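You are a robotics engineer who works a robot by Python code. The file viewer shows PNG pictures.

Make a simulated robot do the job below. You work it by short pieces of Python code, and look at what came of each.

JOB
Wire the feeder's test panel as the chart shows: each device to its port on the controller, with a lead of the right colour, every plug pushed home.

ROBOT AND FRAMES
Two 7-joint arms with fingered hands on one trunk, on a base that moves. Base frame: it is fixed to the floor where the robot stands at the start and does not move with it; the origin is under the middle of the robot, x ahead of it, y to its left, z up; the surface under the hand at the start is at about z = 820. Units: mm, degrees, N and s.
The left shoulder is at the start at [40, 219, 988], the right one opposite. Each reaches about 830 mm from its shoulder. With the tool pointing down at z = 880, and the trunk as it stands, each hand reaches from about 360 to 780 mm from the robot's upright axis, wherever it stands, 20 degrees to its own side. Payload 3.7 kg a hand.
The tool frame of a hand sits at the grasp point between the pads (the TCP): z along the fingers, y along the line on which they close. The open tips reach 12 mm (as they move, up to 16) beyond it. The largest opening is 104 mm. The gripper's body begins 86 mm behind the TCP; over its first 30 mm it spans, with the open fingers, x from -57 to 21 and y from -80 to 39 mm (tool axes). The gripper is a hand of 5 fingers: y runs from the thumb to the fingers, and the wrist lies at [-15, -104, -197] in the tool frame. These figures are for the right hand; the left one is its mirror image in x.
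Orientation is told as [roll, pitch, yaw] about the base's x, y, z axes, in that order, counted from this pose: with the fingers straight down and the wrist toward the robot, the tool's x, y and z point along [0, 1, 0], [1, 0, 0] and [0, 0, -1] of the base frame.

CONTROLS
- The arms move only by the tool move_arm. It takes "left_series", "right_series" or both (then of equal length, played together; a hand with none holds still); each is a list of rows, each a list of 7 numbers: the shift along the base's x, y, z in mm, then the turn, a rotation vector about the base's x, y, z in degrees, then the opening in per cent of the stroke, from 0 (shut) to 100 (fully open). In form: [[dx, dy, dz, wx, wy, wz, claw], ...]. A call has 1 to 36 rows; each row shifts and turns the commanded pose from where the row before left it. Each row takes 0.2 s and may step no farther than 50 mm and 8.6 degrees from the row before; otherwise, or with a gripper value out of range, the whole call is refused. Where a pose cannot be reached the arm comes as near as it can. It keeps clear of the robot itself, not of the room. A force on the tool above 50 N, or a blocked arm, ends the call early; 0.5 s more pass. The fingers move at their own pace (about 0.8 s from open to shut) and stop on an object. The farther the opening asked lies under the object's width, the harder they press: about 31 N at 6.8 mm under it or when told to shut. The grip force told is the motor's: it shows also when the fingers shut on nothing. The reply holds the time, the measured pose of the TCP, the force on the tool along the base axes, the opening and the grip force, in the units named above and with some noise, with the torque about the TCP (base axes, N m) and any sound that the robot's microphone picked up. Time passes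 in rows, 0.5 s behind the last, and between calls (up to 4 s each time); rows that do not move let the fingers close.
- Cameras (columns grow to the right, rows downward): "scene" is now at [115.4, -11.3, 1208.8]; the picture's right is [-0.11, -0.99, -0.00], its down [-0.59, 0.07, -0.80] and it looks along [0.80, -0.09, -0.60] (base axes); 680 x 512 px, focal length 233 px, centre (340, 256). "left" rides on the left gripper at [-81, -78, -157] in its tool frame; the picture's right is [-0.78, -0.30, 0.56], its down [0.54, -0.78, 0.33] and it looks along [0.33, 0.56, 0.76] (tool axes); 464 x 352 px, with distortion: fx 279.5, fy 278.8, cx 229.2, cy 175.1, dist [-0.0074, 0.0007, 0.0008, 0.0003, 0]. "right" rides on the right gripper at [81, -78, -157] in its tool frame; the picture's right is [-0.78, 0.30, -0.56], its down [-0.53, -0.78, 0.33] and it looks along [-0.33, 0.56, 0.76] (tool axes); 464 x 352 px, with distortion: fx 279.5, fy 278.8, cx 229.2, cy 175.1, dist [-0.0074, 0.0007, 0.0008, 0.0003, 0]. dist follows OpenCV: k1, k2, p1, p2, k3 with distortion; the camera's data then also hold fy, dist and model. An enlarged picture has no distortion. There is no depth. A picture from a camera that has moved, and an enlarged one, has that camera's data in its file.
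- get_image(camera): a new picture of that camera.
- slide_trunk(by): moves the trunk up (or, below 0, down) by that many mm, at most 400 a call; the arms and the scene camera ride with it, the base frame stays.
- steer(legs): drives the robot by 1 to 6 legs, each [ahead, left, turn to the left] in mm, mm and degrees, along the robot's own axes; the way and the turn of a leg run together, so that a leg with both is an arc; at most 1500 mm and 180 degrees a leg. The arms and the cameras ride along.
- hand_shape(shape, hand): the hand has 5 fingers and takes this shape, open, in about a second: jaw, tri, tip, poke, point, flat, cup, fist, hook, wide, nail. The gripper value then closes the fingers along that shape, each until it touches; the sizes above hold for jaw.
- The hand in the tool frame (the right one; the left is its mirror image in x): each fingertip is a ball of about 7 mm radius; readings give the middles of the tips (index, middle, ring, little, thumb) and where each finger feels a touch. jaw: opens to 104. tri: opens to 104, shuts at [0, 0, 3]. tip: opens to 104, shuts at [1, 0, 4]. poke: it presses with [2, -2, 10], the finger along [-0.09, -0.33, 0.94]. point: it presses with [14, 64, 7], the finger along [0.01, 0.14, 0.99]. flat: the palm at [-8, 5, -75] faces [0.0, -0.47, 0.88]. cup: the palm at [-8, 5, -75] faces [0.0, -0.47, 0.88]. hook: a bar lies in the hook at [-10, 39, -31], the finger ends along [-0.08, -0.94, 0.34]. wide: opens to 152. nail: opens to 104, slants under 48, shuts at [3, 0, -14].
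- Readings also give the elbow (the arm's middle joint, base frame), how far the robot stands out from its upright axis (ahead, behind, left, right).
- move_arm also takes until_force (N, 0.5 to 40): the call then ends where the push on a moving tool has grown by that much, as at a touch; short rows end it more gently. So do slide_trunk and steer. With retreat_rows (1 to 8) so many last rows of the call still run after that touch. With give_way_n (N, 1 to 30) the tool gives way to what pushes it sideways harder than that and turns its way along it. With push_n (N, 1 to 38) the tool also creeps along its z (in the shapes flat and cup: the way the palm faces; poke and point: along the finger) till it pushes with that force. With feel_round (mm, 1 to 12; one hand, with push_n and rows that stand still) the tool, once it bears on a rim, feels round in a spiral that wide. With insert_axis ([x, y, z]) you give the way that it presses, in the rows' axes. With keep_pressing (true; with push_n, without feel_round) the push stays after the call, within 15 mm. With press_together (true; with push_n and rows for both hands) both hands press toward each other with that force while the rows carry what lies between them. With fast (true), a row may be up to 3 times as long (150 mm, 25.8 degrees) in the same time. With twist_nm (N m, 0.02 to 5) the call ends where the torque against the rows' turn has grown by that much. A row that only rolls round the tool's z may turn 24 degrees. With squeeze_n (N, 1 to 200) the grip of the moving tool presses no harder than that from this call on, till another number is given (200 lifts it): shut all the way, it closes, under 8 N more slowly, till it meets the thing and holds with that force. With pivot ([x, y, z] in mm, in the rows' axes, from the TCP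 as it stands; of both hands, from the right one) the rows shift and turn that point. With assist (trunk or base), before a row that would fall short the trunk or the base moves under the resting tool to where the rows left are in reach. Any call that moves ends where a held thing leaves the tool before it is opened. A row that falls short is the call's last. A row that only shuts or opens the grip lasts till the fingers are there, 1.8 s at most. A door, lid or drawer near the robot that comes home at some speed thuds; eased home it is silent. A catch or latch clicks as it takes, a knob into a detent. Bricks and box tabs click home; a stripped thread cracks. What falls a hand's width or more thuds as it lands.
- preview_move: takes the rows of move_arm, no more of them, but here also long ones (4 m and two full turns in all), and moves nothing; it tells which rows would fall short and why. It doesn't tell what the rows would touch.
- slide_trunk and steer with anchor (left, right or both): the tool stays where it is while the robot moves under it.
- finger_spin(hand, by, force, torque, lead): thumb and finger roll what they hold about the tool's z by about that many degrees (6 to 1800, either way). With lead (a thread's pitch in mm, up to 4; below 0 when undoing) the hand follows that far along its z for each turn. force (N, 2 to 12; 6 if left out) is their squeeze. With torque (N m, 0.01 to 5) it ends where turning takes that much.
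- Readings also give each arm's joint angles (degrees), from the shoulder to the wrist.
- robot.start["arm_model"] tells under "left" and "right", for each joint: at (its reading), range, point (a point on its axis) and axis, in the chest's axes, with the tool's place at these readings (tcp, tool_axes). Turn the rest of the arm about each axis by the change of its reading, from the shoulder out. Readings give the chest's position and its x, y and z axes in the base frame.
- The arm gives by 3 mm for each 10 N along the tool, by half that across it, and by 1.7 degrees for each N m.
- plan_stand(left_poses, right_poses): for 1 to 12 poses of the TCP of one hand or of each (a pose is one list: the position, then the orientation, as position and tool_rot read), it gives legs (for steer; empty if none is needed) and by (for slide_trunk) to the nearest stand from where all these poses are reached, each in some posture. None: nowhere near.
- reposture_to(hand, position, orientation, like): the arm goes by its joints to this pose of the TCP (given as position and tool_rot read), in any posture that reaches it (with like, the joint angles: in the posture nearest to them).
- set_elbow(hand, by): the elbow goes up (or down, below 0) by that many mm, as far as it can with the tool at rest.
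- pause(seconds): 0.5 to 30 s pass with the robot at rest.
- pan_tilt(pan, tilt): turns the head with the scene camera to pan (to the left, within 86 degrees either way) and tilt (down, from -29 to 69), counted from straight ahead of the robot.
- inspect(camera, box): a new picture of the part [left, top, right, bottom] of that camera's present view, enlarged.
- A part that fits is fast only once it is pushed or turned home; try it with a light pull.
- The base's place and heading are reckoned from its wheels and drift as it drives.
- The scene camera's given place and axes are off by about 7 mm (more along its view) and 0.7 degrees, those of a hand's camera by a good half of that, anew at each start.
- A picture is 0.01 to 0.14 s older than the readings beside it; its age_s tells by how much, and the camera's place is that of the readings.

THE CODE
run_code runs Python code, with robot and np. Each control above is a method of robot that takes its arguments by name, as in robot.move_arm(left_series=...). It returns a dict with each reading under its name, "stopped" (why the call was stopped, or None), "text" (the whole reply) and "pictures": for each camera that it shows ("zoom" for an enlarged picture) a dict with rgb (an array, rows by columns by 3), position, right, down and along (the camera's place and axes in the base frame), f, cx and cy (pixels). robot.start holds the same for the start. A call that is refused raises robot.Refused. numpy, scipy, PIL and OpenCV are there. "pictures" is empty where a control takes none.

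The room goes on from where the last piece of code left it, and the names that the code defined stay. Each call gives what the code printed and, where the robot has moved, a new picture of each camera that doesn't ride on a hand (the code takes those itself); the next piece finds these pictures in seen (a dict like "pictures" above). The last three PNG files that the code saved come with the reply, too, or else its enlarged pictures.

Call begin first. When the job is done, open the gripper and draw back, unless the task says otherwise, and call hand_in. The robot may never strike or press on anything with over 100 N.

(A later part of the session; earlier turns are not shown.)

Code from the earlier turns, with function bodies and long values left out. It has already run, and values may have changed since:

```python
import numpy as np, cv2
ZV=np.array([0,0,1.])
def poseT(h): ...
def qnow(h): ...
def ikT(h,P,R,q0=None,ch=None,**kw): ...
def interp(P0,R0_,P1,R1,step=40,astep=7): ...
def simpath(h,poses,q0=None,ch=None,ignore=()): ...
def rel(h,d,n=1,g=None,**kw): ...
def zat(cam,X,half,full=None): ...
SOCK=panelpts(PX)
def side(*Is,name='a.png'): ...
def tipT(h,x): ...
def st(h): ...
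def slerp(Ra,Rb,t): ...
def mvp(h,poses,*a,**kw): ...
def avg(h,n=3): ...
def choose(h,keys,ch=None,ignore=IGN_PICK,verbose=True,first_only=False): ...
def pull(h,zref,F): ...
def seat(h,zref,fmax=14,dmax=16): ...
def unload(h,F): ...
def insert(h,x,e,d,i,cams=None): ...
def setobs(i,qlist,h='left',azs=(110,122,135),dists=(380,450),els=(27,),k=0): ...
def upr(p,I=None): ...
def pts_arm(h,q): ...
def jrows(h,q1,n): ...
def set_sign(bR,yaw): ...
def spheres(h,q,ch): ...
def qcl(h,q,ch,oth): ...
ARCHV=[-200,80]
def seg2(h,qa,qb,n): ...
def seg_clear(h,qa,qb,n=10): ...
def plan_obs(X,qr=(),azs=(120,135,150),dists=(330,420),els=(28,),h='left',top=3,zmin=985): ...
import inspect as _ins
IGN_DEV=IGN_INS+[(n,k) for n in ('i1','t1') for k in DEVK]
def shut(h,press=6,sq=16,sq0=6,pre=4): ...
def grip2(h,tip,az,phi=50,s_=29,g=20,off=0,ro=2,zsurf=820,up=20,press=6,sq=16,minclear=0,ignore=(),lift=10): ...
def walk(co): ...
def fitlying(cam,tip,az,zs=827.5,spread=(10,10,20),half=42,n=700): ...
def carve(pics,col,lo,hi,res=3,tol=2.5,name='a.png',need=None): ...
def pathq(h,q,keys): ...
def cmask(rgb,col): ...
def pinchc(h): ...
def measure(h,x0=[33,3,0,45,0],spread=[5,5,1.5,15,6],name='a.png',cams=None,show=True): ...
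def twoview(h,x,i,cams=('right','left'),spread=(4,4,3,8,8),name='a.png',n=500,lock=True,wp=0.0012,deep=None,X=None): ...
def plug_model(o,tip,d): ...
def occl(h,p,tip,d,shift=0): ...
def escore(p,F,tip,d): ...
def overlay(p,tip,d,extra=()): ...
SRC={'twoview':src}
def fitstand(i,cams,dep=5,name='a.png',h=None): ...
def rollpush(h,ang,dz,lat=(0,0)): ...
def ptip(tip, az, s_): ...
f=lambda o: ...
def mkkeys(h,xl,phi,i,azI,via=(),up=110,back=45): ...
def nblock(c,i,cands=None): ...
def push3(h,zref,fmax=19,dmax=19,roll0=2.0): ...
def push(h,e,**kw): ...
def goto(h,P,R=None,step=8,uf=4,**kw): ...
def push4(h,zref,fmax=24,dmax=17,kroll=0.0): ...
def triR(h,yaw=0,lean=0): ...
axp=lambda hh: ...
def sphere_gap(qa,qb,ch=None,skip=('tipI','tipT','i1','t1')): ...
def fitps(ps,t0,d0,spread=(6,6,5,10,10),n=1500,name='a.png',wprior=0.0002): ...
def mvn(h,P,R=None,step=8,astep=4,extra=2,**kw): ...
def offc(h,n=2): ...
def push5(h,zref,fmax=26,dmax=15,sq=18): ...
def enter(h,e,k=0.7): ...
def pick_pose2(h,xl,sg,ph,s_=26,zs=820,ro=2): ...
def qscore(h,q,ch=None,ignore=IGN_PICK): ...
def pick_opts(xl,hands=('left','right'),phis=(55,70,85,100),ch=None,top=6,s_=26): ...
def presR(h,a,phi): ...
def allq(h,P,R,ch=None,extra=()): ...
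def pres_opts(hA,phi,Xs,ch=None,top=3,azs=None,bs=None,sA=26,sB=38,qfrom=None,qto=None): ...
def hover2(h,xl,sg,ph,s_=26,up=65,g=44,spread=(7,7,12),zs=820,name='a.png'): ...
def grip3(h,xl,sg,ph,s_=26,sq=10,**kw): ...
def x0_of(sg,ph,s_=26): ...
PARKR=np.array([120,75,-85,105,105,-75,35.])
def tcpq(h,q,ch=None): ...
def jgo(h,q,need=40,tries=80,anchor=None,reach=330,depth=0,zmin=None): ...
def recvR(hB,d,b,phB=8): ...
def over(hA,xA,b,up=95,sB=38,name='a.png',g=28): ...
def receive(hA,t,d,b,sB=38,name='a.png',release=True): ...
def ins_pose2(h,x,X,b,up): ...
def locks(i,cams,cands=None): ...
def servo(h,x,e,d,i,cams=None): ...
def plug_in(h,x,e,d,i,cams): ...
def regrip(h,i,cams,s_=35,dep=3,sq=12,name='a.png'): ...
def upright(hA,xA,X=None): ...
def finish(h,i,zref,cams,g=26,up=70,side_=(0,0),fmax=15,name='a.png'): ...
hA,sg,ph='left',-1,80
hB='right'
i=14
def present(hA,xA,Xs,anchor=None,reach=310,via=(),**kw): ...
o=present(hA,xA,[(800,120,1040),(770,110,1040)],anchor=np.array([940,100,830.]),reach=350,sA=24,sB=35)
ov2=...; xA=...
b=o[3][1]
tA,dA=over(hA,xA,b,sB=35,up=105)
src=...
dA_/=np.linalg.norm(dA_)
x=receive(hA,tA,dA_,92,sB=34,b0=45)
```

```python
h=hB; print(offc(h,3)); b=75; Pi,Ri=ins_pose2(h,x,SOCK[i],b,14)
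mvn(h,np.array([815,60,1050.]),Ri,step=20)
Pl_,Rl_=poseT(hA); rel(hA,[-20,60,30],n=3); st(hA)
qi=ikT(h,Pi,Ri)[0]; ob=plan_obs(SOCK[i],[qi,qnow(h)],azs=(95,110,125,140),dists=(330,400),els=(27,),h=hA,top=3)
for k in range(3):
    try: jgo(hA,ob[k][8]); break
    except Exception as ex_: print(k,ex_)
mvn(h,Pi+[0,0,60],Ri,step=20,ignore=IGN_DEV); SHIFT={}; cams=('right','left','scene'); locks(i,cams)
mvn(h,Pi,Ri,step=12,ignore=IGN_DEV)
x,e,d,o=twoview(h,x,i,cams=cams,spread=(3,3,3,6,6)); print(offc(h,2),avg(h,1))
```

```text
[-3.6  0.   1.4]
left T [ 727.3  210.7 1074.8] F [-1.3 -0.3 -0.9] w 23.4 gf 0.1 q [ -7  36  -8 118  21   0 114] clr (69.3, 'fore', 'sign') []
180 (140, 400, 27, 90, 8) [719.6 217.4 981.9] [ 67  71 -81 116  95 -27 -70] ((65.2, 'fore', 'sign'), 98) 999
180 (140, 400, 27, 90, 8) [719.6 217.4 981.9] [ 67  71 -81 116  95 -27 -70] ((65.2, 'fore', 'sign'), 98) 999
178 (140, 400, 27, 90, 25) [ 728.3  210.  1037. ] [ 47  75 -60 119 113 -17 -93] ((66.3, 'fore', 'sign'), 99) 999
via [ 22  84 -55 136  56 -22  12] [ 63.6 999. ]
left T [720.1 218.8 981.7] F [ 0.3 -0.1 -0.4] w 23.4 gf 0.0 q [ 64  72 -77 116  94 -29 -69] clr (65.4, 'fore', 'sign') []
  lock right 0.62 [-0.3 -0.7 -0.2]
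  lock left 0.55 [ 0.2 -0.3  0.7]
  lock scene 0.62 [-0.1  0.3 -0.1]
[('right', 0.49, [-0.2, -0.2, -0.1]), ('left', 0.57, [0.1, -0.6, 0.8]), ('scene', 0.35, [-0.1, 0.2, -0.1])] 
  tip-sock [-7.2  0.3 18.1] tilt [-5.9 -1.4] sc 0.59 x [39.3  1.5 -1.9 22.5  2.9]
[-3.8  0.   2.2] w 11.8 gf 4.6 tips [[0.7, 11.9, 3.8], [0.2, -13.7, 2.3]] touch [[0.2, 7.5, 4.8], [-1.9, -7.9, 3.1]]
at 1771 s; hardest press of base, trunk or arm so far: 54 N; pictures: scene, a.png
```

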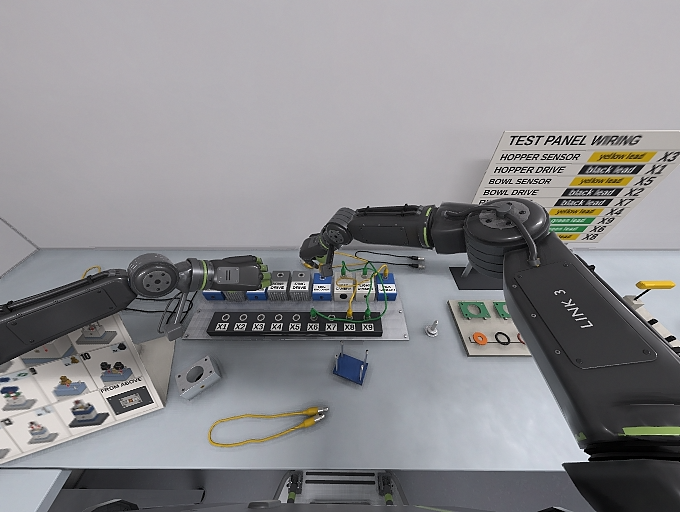

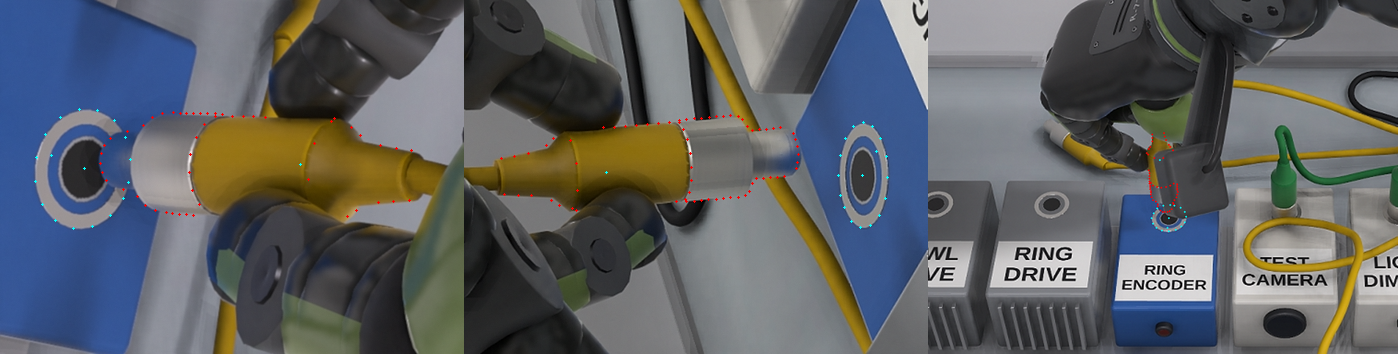

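```python
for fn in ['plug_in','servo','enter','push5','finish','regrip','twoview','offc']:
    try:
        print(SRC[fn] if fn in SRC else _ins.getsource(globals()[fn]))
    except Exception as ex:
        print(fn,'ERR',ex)
st()
```

```text
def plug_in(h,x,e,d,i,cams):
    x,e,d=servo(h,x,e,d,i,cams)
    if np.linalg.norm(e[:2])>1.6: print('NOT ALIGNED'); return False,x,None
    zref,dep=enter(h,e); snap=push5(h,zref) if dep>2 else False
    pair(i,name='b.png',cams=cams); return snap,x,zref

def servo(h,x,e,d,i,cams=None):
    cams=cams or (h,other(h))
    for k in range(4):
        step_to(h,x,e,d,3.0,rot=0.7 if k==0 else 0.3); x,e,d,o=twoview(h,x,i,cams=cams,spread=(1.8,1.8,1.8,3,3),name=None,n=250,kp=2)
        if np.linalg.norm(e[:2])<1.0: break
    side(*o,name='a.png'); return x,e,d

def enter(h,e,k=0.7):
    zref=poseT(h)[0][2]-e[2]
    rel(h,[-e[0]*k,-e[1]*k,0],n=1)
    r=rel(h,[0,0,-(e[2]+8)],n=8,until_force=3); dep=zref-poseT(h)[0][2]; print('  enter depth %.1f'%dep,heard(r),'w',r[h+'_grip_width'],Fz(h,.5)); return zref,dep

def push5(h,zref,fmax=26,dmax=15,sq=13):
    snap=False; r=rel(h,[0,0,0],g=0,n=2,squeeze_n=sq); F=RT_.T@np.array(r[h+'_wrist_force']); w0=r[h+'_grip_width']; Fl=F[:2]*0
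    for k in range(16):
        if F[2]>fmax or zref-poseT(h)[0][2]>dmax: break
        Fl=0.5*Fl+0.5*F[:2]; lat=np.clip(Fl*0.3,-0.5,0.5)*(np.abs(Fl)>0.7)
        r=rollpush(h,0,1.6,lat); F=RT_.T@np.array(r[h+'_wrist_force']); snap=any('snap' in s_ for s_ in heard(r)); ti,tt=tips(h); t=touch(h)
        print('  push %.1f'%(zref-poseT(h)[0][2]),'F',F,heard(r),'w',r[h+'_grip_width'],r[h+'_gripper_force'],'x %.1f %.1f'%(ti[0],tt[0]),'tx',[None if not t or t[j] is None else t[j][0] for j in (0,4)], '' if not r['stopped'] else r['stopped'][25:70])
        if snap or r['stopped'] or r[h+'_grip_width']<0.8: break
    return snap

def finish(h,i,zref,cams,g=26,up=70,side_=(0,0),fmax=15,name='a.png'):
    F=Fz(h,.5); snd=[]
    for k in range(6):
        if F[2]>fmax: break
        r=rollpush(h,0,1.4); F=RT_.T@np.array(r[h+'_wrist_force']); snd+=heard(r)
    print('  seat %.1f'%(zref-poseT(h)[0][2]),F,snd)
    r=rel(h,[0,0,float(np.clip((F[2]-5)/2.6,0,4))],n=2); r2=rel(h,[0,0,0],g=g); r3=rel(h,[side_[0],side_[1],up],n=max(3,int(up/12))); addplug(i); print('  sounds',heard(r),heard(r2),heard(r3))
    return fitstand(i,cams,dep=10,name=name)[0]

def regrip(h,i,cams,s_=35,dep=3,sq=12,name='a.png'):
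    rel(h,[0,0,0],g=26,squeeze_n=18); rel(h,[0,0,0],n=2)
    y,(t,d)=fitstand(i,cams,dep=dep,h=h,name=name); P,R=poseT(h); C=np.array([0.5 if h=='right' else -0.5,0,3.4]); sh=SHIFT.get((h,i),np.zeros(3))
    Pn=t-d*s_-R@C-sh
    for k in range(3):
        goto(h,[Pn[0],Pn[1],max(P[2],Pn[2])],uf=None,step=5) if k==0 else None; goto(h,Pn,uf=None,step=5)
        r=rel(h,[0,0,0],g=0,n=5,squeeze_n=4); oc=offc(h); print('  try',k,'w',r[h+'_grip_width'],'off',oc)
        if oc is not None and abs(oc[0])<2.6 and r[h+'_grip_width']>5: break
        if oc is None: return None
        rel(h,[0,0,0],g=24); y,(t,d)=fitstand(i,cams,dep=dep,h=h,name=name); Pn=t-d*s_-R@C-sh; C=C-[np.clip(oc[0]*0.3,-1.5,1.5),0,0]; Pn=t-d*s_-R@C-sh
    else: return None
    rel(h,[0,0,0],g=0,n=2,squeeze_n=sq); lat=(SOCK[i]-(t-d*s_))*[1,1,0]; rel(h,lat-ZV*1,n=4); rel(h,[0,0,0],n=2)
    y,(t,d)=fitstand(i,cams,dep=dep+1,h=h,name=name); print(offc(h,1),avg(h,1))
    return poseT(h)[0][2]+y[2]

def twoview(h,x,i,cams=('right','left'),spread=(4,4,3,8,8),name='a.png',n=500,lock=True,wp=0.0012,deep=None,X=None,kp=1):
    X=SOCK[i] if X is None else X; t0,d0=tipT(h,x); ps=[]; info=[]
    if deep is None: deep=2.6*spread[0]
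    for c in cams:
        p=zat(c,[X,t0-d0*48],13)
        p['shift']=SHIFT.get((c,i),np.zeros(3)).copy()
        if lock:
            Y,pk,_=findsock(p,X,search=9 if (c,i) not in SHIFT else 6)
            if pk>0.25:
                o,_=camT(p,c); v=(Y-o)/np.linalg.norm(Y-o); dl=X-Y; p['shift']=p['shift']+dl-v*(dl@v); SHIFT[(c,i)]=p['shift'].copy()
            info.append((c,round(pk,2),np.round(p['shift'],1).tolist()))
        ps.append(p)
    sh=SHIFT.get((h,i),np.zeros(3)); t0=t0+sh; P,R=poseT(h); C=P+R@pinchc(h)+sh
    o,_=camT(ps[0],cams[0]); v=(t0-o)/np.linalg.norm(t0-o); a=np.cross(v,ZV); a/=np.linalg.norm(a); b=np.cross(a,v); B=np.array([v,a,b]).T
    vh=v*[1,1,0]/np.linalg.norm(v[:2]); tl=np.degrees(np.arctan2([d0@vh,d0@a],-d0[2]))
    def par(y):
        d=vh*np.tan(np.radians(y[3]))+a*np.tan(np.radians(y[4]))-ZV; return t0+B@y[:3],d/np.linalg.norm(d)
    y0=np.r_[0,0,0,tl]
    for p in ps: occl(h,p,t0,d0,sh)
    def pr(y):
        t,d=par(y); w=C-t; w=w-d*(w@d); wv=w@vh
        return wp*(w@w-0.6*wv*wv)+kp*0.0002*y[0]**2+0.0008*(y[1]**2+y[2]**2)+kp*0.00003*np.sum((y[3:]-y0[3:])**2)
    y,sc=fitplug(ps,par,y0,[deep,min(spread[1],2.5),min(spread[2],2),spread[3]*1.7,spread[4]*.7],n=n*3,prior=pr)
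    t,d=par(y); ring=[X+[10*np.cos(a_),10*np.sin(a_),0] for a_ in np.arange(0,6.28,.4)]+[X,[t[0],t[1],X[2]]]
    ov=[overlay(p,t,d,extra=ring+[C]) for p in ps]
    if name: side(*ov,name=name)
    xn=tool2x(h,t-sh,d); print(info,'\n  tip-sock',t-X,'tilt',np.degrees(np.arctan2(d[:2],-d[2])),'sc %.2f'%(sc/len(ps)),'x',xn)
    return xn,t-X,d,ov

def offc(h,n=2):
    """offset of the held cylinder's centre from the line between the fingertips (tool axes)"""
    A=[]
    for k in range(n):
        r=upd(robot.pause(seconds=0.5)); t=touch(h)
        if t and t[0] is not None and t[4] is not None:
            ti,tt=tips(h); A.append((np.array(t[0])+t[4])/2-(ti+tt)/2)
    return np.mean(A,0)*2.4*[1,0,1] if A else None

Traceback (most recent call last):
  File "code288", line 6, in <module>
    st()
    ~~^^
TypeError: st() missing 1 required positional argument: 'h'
at 1771 s; hardest press of base, trunk or arm so far: 54 N; pictures: none, as the robot has not moved
```

```python
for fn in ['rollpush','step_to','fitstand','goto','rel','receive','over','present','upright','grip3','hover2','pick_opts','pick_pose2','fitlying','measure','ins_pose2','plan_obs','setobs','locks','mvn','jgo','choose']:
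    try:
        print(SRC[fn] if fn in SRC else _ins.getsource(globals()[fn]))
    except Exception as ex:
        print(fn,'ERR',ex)
print(h,i,cams)
x,e,d,o=twoview(h,x,i,cams=cams,spread=(1.8,1.8,1.8,3,3),name='a.png',n=250,kp=2)
print(offc(h),avg(h,1))
```

```text
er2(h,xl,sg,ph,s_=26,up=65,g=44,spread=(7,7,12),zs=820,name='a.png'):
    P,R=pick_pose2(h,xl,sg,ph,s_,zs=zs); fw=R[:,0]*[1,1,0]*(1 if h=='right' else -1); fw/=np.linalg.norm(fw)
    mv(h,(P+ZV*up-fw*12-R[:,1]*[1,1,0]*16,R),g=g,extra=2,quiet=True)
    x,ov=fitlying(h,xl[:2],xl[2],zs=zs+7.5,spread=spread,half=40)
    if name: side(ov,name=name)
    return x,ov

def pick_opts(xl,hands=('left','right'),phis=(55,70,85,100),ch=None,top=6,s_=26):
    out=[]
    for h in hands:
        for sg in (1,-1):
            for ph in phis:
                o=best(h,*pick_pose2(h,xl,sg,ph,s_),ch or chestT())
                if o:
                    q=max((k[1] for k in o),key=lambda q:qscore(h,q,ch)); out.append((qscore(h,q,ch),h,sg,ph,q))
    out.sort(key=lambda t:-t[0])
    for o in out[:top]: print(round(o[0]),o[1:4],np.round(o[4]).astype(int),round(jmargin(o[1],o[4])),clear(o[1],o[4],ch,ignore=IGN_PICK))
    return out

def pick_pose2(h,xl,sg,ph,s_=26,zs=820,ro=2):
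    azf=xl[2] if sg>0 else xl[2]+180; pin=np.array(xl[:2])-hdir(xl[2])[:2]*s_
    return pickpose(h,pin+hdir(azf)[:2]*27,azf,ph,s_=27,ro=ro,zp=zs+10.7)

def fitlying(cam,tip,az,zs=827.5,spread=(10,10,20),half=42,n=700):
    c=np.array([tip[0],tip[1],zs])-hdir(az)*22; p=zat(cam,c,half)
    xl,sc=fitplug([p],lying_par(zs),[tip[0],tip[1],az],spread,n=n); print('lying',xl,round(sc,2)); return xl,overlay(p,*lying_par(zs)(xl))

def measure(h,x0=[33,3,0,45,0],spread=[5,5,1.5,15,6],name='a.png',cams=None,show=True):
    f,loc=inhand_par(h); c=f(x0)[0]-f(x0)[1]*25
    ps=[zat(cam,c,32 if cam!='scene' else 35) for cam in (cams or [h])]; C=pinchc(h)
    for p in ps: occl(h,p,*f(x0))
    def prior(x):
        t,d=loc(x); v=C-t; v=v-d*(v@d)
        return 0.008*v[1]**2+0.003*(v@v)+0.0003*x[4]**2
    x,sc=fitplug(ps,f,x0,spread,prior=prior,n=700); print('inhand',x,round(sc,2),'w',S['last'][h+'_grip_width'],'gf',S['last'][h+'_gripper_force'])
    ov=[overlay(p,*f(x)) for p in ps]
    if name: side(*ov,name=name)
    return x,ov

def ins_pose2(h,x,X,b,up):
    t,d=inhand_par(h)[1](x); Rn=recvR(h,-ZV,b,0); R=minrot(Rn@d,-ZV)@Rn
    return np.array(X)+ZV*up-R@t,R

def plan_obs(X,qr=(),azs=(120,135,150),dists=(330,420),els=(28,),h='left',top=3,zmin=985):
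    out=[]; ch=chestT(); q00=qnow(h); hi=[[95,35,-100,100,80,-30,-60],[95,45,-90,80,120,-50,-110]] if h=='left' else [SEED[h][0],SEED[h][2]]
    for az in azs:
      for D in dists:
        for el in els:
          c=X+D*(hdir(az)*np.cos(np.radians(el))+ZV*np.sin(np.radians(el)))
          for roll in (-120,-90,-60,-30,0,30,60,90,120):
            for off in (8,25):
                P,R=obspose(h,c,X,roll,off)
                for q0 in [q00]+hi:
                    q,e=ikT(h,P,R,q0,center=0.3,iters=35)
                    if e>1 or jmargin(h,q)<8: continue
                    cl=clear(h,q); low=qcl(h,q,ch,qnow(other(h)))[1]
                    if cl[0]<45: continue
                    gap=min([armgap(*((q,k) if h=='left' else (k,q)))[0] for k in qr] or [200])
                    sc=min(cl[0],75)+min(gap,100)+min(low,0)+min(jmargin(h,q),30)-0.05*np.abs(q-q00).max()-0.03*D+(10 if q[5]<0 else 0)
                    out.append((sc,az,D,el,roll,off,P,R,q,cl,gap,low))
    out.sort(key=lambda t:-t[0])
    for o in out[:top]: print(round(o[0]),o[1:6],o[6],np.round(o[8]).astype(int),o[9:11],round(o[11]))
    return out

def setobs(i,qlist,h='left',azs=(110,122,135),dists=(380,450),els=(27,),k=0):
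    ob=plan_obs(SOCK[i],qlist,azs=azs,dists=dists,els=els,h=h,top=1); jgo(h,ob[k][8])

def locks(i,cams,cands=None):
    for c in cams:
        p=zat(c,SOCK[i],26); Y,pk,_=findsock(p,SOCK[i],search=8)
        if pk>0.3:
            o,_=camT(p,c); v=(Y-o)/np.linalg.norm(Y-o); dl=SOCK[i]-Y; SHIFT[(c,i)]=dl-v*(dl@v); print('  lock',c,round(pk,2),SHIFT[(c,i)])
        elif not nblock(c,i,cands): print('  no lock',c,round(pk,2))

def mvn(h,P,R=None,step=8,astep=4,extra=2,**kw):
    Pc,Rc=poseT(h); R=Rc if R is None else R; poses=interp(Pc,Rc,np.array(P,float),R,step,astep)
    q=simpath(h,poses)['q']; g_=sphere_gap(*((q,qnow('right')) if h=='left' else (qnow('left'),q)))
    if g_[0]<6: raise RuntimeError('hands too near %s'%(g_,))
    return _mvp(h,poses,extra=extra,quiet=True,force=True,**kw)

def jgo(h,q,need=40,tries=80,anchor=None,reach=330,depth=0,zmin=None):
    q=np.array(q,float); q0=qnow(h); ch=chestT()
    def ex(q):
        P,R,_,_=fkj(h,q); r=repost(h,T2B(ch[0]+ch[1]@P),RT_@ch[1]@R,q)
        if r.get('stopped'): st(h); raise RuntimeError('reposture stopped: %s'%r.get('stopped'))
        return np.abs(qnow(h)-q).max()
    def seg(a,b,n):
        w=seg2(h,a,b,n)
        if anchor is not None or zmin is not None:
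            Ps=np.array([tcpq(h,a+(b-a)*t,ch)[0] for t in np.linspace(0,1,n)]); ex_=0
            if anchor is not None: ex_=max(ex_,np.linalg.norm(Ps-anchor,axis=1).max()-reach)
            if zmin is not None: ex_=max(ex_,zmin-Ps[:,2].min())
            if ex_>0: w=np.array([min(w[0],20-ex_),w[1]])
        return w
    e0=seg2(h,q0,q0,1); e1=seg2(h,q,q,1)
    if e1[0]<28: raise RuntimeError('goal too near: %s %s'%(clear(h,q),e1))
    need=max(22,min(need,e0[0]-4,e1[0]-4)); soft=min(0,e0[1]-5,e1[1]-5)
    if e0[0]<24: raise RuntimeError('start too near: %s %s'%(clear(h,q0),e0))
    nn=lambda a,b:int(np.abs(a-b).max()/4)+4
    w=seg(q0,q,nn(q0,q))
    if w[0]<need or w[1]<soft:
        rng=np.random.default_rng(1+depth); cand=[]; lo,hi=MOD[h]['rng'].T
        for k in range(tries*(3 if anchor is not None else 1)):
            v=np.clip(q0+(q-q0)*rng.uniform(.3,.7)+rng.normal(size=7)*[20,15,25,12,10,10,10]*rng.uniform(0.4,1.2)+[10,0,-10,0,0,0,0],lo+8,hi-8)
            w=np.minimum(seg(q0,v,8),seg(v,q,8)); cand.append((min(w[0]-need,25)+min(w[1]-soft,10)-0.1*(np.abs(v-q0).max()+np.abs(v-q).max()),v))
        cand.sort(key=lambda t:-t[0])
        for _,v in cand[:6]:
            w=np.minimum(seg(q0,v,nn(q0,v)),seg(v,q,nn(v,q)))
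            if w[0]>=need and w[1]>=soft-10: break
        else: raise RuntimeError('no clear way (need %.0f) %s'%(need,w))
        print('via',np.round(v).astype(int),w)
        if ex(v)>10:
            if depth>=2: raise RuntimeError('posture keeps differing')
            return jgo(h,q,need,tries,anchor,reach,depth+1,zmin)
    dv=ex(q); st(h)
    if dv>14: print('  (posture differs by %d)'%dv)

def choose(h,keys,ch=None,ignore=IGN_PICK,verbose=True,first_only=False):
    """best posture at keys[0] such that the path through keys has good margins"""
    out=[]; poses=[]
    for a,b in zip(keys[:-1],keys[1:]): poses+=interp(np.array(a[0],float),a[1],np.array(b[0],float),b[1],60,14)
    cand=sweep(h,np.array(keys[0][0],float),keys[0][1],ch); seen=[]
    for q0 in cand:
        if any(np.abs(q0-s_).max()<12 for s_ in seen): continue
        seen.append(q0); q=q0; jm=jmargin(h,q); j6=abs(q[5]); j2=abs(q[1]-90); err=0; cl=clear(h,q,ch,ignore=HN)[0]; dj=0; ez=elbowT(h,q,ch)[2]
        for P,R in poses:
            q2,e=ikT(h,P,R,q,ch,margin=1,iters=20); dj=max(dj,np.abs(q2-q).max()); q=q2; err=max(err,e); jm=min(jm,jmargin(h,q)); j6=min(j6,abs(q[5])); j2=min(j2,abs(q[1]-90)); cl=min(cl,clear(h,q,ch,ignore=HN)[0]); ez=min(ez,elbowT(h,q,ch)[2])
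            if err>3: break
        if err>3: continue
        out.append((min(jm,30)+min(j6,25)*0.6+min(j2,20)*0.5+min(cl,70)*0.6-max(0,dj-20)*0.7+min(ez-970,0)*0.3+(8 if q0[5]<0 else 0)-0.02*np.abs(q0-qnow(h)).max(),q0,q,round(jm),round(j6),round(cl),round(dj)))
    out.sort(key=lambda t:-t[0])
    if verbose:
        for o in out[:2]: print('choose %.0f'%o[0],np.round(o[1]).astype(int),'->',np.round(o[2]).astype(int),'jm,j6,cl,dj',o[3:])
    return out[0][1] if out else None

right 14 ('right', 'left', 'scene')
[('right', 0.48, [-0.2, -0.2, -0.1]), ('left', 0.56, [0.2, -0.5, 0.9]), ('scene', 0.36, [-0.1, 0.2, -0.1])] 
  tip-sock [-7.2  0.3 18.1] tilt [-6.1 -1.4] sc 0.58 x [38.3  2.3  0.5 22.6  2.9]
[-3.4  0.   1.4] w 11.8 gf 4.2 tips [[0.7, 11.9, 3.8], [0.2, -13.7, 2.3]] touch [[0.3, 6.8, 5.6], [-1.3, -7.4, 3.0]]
at 1772 s; hardest press of base, trunk or arm so far: 54 N; pictures: scene, a.png
```

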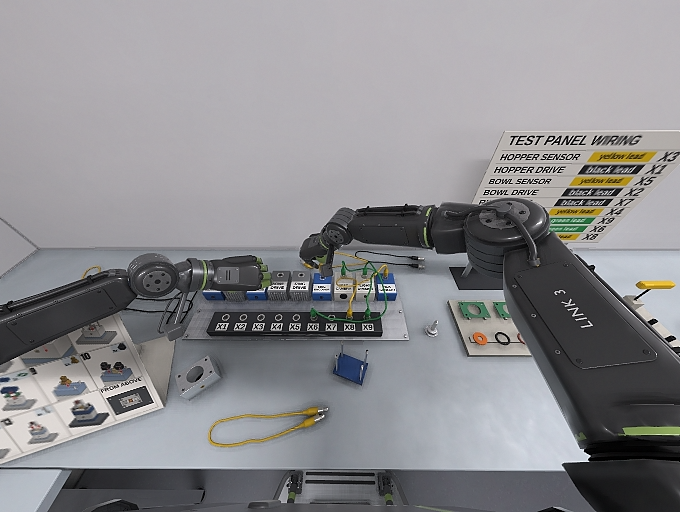

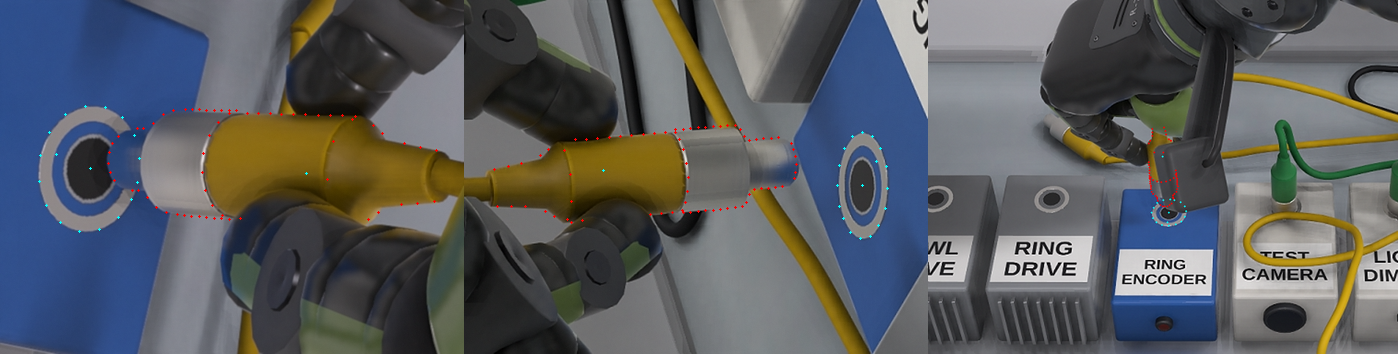

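```python
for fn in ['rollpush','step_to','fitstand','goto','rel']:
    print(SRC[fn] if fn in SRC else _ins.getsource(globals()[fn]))
x,e,d=servo(h,x,e,d,i,cams); print(e,offc(h),avg(h,1))
```

```text
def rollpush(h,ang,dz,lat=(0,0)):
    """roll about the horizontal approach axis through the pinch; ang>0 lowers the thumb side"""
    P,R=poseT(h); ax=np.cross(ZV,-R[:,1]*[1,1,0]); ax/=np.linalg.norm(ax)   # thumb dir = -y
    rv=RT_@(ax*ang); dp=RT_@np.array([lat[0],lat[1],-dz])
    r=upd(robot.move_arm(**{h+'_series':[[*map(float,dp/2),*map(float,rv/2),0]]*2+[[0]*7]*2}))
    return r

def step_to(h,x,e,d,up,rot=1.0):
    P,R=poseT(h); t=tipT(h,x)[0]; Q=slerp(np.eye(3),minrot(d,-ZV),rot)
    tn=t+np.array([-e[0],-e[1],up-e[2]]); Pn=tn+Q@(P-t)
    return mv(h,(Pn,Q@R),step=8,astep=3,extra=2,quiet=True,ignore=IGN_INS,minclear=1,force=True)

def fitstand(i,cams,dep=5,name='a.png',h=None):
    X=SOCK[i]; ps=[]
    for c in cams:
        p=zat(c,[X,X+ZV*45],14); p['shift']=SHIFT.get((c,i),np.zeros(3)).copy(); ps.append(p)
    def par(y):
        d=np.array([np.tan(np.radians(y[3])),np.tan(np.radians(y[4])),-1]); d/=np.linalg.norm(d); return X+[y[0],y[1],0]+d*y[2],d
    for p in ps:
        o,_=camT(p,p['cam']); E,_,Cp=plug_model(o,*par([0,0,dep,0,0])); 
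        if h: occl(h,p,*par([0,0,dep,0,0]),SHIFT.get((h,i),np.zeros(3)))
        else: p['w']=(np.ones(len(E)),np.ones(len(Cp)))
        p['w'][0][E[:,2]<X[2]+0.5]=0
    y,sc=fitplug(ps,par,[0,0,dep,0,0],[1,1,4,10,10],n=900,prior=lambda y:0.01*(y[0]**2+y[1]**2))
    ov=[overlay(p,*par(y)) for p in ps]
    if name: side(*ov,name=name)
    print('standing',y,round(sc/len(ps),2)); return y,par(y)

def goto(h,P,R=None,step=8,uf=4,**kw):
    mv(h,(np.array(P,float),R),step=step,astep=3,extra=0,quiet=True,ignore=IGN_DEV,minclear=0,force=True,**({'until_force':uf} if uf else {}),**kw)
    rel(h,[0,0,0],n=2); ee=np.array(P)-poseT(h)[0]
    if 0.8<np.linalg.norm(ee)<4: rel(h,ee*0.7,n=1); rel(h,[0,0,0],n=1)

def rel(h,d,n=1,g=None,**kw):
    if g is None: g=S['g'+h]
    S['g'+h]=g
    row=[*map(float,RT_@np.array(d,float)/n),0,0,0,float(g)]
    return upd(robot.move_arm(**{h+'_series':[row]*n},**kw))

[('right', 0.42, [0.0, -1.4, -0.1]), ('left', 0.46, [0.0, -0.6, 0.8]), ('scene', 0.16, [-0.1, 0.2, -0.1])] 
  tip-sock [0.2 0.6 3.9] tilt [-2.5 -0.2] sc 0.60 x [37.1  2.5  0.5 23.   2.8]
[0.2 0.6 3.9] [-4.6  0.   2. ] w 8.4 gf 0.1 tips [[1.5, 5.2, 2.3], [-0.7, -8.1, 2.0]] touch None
at 1775 s; hardest press of base, trunk or arm so far: 54 N; pictures: scene, a.png
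```

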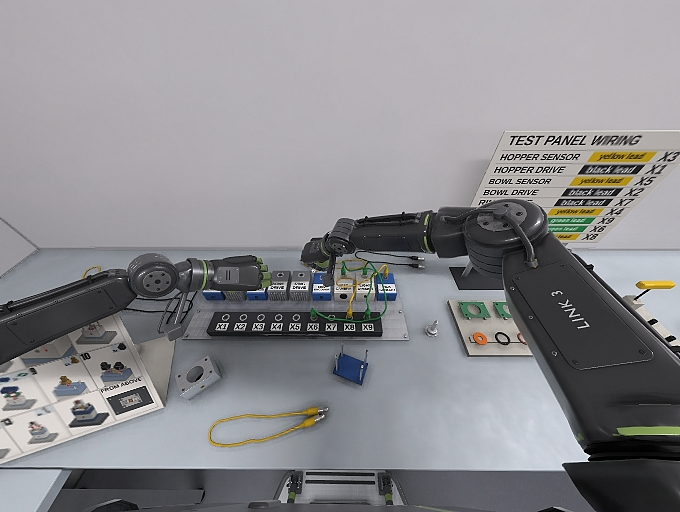

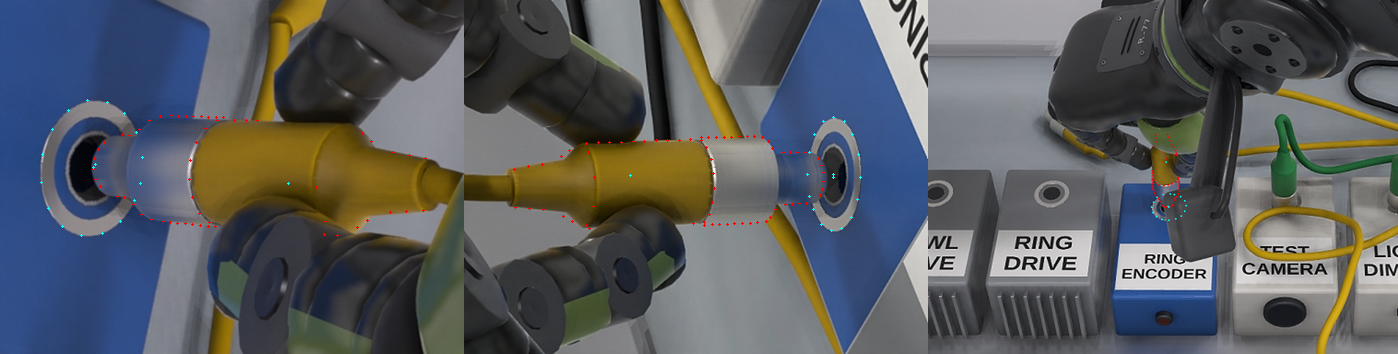

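```python
print(avg(h,1))
ims=[]
for c in cams:
    p=zat(c,SOCK[i]+ZV*15,70); ims.append(p['rgb'])
side(*ims,name='a.png')
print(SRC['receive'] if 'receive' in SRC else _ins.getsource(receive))
```

```text
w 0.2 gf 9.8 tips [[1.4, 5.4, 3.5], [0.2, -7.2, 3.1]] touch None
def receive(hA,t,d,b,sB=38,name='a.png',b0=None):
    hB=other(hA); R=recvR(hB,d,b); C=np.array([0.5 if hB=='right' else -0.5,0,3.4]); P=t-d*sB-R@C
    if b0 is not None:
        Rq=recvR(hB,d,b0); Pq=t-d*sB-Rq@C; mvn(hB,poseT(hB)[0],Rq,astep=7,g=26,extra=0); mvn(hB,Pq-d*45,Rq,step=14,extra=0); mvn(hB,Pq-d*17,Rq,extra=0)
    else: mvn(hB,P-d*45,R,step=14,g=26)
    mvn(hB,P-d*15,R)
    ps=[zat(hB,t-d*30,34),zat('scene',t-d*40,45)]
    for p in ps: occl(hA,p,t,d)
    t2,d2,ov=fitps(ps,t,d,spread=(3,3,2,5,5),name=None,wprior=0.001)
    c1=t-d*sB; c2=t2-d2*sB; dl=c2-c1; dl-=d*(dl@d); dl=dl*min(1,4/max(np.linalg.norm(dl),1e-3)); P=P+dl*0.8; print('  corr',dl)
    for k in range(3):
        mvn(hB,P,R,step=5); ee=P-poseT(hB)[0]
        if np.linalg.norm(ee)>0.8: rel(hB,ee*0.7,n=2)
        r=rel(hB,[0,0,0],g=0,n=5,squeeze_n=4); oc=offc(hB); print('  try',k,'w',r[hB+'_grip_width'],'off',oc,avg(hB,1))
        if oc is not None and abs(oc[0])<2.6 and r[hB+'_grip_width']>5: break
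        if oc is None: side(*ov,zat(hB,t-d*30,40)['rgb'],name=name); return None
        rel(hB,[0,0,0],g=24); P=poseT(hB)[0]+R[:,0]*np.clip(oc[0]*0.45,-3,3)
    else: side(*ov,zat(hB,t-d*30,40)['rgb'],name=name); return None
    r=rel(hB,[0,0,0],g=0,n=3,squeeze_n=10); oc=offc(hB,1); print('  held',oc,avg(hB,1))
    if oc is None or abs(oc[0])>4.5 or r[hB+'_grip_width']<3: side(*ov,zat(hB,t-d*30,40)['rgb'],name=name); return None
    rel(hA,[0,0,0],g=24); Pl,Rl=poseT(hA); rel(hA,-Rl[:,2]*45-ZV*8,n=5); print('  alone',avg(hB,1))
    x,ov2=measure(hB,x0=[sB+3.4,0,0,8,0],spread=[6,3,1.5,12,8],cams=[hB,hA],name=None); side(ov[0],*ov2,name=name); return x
at 1776 s; hardest press of base, trunk or arm so far: 54 N; pictures: scene, a.png
```

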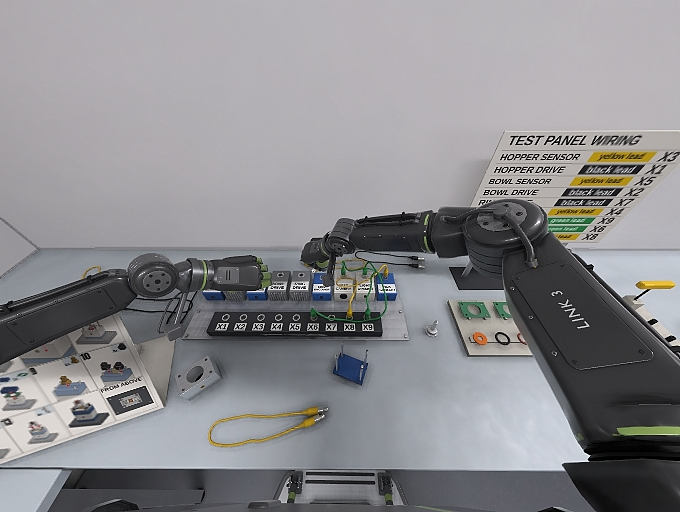

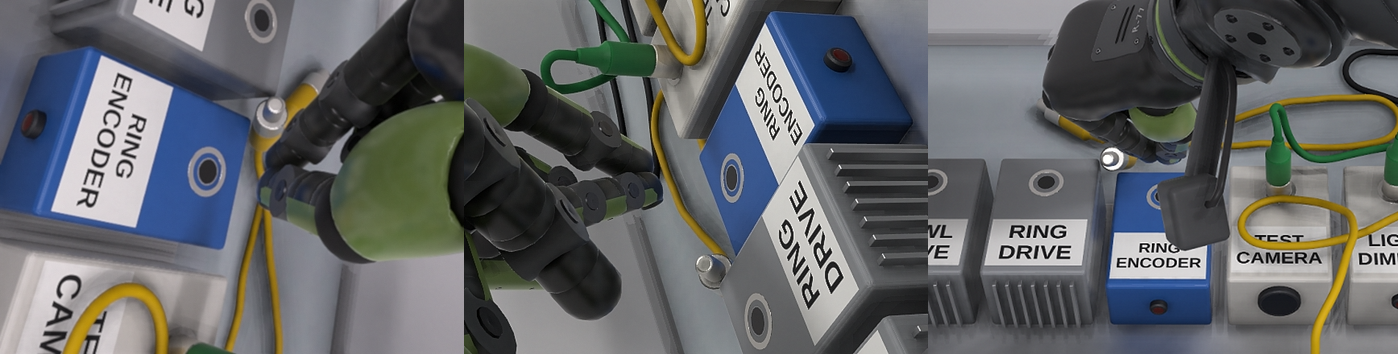

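```python
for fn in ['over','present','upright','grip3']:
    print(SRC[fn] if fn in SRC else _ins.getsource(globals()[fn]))
r=rel('right',[0,0,70],n=6,g=30)
ims=[]
Xc=SOCK[i]+[45,30,-20]
for c in cams:
    p=zat(c,Xc,70); ims.append(p['rgb'])
side(*ims,name='a.png'); print(SOCK[i])
```

```text
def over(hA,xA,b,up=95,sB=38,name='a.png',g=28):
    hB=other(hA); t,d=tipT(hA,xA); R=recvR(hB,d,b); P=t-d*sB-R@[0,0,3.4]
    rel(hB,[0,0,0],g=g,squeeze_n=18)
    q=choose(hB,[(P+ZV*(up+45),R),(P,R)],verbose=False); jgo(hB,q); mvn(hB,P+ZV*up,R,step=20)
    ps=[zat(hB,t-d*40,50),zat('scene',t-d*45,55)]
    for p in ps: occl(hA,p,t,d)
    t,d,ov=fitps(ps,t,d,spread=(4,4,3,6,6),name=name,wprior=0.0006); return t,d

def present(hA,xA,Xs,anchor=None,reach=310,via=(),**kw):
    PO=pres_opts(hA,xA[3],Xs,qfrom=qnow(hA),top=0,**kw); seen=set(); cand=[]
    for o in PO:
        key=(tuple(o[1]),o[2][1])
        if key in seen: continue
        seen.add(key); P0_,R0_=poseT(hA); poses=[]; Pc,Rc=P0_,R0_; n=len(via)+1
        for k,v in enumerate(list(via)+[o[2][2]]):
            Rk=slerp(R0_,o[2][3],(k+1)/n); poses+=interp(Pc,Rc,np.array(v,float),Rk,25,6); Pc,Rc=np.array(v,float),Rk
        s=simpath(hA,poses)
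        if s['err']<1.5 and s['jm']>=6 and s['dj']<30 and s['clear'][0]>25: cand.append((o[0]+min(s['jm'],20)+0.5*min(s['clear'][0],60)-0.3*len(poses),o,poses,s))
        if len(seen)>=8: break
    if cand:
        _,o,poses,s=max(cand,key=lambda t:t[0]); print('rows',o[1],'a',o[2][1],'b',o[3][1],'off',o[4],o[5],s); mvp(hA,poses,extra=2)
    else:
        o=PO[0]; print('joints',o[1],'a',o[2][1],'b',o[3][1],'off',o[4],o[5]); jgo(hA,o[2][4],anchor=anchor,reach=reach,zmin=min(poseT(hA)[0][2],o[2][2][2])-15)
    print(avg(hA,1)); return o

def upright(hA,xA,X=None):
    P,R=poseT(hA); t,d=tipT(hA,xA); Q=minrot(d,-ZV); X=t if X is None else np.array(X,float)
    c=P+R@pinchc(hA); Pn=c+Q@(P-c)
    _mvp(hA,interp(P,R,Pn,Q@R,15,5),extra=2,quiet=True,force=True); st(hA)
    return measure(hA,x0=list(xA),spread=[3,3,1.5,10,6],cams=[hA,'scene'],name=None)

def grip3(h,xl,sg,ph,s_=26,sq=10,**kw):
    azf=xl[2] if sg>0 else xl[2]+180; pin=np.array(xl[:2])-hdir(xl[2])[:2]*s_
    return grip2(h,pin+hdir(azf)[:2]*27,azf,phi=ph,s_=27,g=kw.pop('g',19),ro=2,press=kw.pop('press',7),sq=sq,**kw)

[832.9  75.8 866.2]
at 1777 s; hardest press of base, trunk or arm so far: 54 N; pictures: scene, a.png
```

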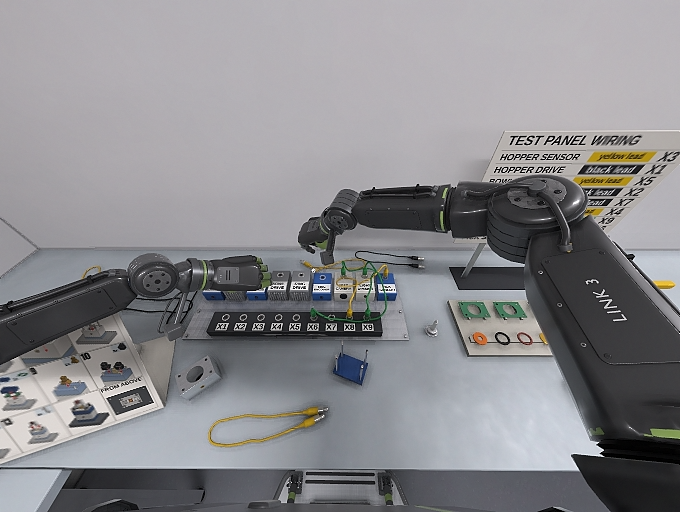

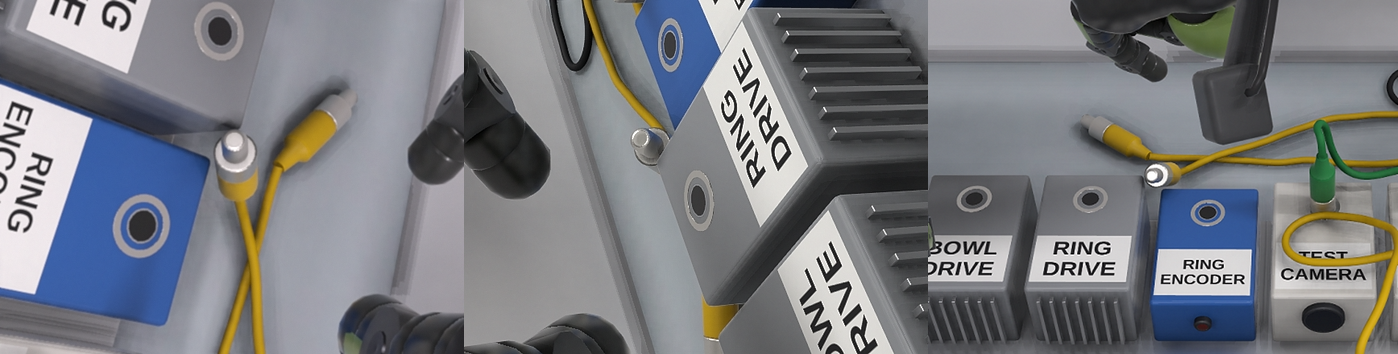

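```python
xl,ov=fitlying('right',(955,160),55,spread=(20,20,25)); xl2,ov2=fitlying('scene',xl[:2],xl[2]); side(ov,ov2,name='a.png')
po=pick_opts(xl2,hands=('left','right'),top=10)
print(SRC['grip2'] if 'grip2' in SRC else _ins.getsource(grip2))
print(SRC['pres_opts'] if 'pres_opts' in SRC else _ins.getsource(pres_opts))
```

```text
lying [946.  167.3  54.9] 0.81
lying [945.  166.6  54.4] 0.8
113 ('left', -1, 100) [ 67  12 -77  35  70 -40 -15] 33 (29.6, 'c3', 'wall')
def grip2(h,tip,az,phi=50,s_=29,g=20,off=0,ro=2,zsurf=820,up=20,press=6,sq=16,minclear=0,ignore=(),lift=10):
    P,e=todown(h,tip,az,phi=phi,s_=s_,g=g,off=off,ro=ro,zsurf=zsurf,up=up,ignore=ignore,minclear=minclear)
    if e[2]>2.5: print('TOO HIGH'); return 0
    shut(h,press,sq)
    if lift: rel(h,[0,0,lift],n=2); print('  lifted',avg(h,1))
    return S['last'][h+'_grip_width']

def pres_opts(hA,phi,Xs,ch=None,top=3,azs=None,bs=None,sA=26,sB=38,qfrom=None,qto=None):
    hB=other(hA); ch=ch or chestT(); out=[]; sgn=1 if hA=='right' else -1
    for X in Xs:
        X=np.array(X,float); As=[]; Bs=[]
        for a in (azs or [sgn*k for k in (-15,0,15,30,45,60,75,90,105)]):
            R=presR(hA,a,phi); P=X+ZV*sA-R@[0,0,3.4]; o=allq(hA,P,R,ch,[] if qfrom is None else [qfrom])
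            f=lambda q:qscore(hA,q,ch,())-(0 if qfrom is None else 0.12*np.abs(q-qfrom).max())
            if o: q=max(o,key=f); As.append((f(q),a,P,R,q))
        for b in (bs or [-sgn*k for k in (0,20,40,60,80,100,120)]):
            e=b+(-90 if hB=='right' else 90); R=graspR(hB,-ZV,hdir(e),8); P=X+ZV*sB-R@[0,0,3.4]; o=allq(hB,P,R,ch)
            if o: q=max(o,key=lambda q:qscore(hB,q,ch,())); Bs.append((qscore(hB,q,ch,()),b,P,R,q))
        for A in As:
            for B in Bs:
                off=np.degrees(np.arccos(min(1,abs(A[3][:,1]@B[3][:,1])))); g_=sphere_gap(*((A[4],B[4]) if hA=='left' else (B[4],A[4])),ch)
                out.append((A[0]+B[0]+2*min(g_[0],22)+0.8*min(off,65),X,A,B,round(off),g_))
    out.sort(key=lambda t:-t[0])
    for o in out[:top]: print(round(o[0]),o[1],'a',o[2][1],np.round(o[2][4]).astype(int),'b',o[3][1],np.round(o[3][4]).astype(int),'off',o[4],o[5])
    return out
at 1777 s; hardest press of base, trunk or arm so far: 54 N; pictures: a.png
```

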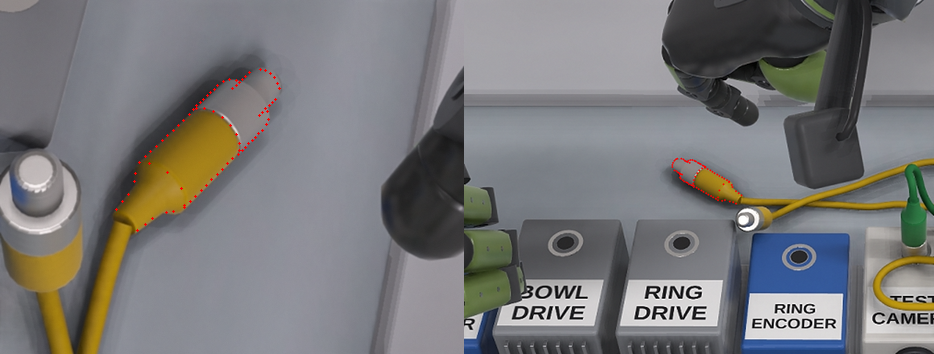

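```python
rel('right',[-30,0,60],n=4)
jgo('right',PARKR)
xl=xl2; hA='left'; sg,ph=-1,100
P,R=pick_pose2(hA,xl,sg,ph,26); q=choose(hA,[(P+ZV*140,R),(P,R)]); jgo(hA,q)
xl,ov=hover2(hA,xl,sg,ph)
```

```text
right T [ 686.9 -274.2 1259.6] F [-0.8 -0.4 -0.1] w 30.7 gf 0.0 q [120  75 -84 105 105 -75  35] clr (119.4, 'i2', 'chart') []
choose 104 [ 79  19 -75  52  68 -56  -6] -> [ 67  12 -76  35  69 -41 -16] jm,j6,cl,dj (33, 41, 103, 9)
choose 104 [ 73  17 -60  52  57 -62 -10] -> [ 63  10 -61  35  57 -45 -19] jm,j6,cl,dj (33, 45, 103, 9)
left T [930.7 145.  973.4] F [-0.1 -0.1  0. ] w 23.4 gf 0.1 q [ 79  20 -76  54  68 -56  -5] clr (30.9, 'c3', 'wall') []
lying [947.6 168.2  55.4] 0.83
at 1786 s; hardest press of base, trunk or arm so far: 54 N; pictures: scene, a.png
```

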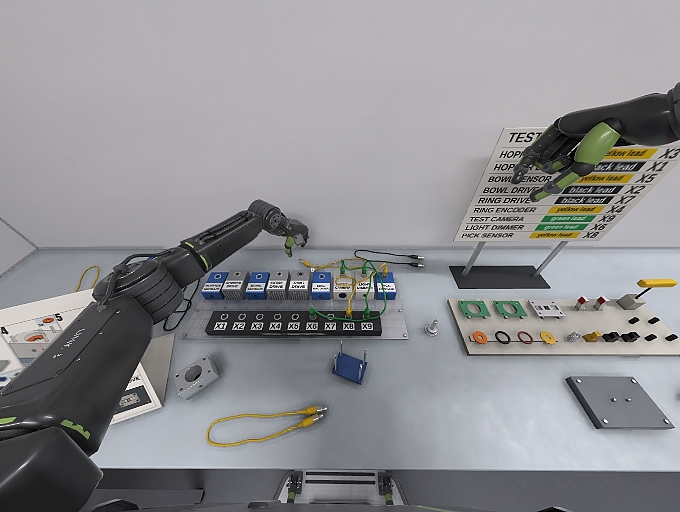

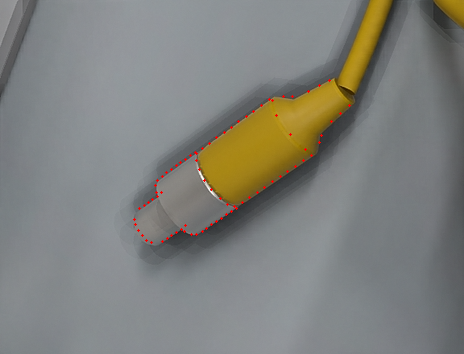

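```python
w=grip3(hA,xl,sg,ph,s_=26,sq=12)
if w>4:
    rel(hA,[-15,0,90],n=6); print(avg(hA,1),offc(hA,1))
    xA,ov=measure(hA,x0=x0_of(sg,ph,26),cams=[hA,'scene'])
```

```text
down err [-0.4  0.5 -0. ] [[-2.5, 18.6, 11.8], None, None, None, None] True F [-0.3 -0.4  2. ]
  shut w 5.8 7.1 F [-0.4 -1.2  7.3] z 832.3 [[-2.4, 8.9, 6.7], None, None, None, [-0.3, -7.0, 3.1]]
  lifted w 7.2 gf 5.5 tips [[-1.3, 11.4, 3.8], [-0.1, -12.8, 2.7]] touch [[-0.6, 6.7, 4.7], [-1.1, -8.6, 2.8]]
w 7.2 gf 5.6 tips [[-1.3, 11.4, 3.8], [-0.1, -12.8, 2.7]] touch [[0.4, 6.9, 3.9], [-0.9, -8.0, 2.5]] [ 1.4  0.  -0.4]
inhand [ 25.8  -4.7  -0.2 -83.3   3.3] 1.29 w 7.2 gf 5.2
at 1799 s; hardest press of base, trunk or arm so far: 54 N; pictures: scene, a.png
```

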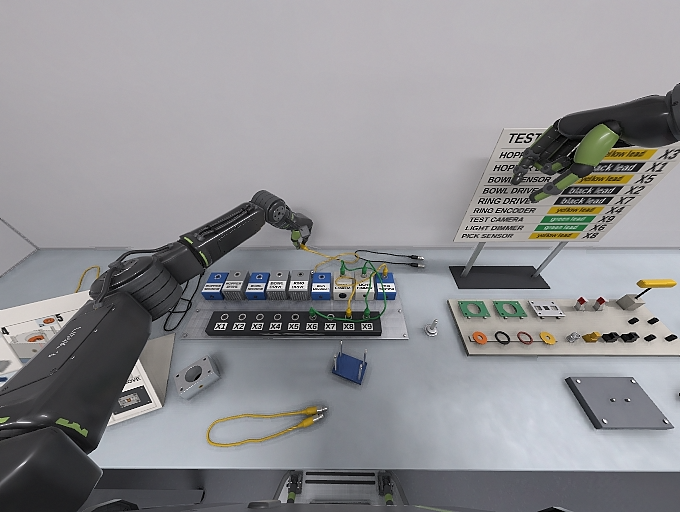

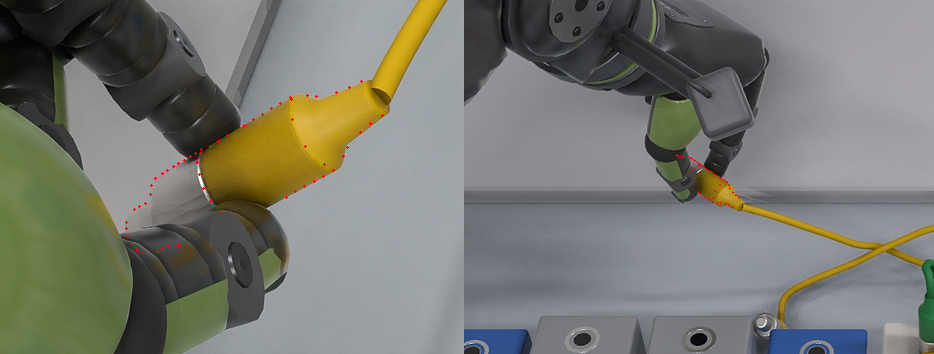

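```python
o=present(hA,xA,[(790,90,1000),(760,60,1010),(820,100,990)],anchor=np.array([850,100,850.]),reach=330,sA=26,sB=35)
xA,ov=measure(hA,x0=list(xA),spread=[3,3,1.5,12,6],cams=[hA,'scene'])
t,d=tipT(hA,xA); print(t,d,offc(hA,1))
```

```text
rows [ 760.   60. 1010.] a -75 b 120 off 75 (21, 't2', 'i1') {'err': np.float64(0.0), 'jm': 32, 'dj': 7, 'clear': (35.5, 'fore', 'sign'), 'q': array([ 17.,  31., -29., 112.,  38., -24.,  85.])}
sim err 0.0 jm 32 dj 7 (35.5, 'fore', 'sign') [ 17  31 -29 112  38 -24  85]
left T [ 758.7   62.9 1036.6] F [ 0.3  0.1 -1.2] w 7.2 gf 6.0 q [ 17  32 -29 113  37 -25  86] clr (76.5, 'fore', 'alu') []
w 7.2 gf 4.8 tips [[-1.3, 11.4, 3.8], [-0.1, -12.8, 2.7]] touch [[-0.1, 5.7, 5.1], [-0.6, -8.6, 2.6]]
inhand [ 24.5  -7.1   1.8 -83.3   4.1] 1.29 w 7.2 gf 4.8
[ 763.5   56.8 1012.1] [ 0.1  0.  -1. ] [ 0.2 -0.  -1.4]
at 1804 s; hardest press of base, trunk or arm so far: 54 N; pictures: scene, a.png
```

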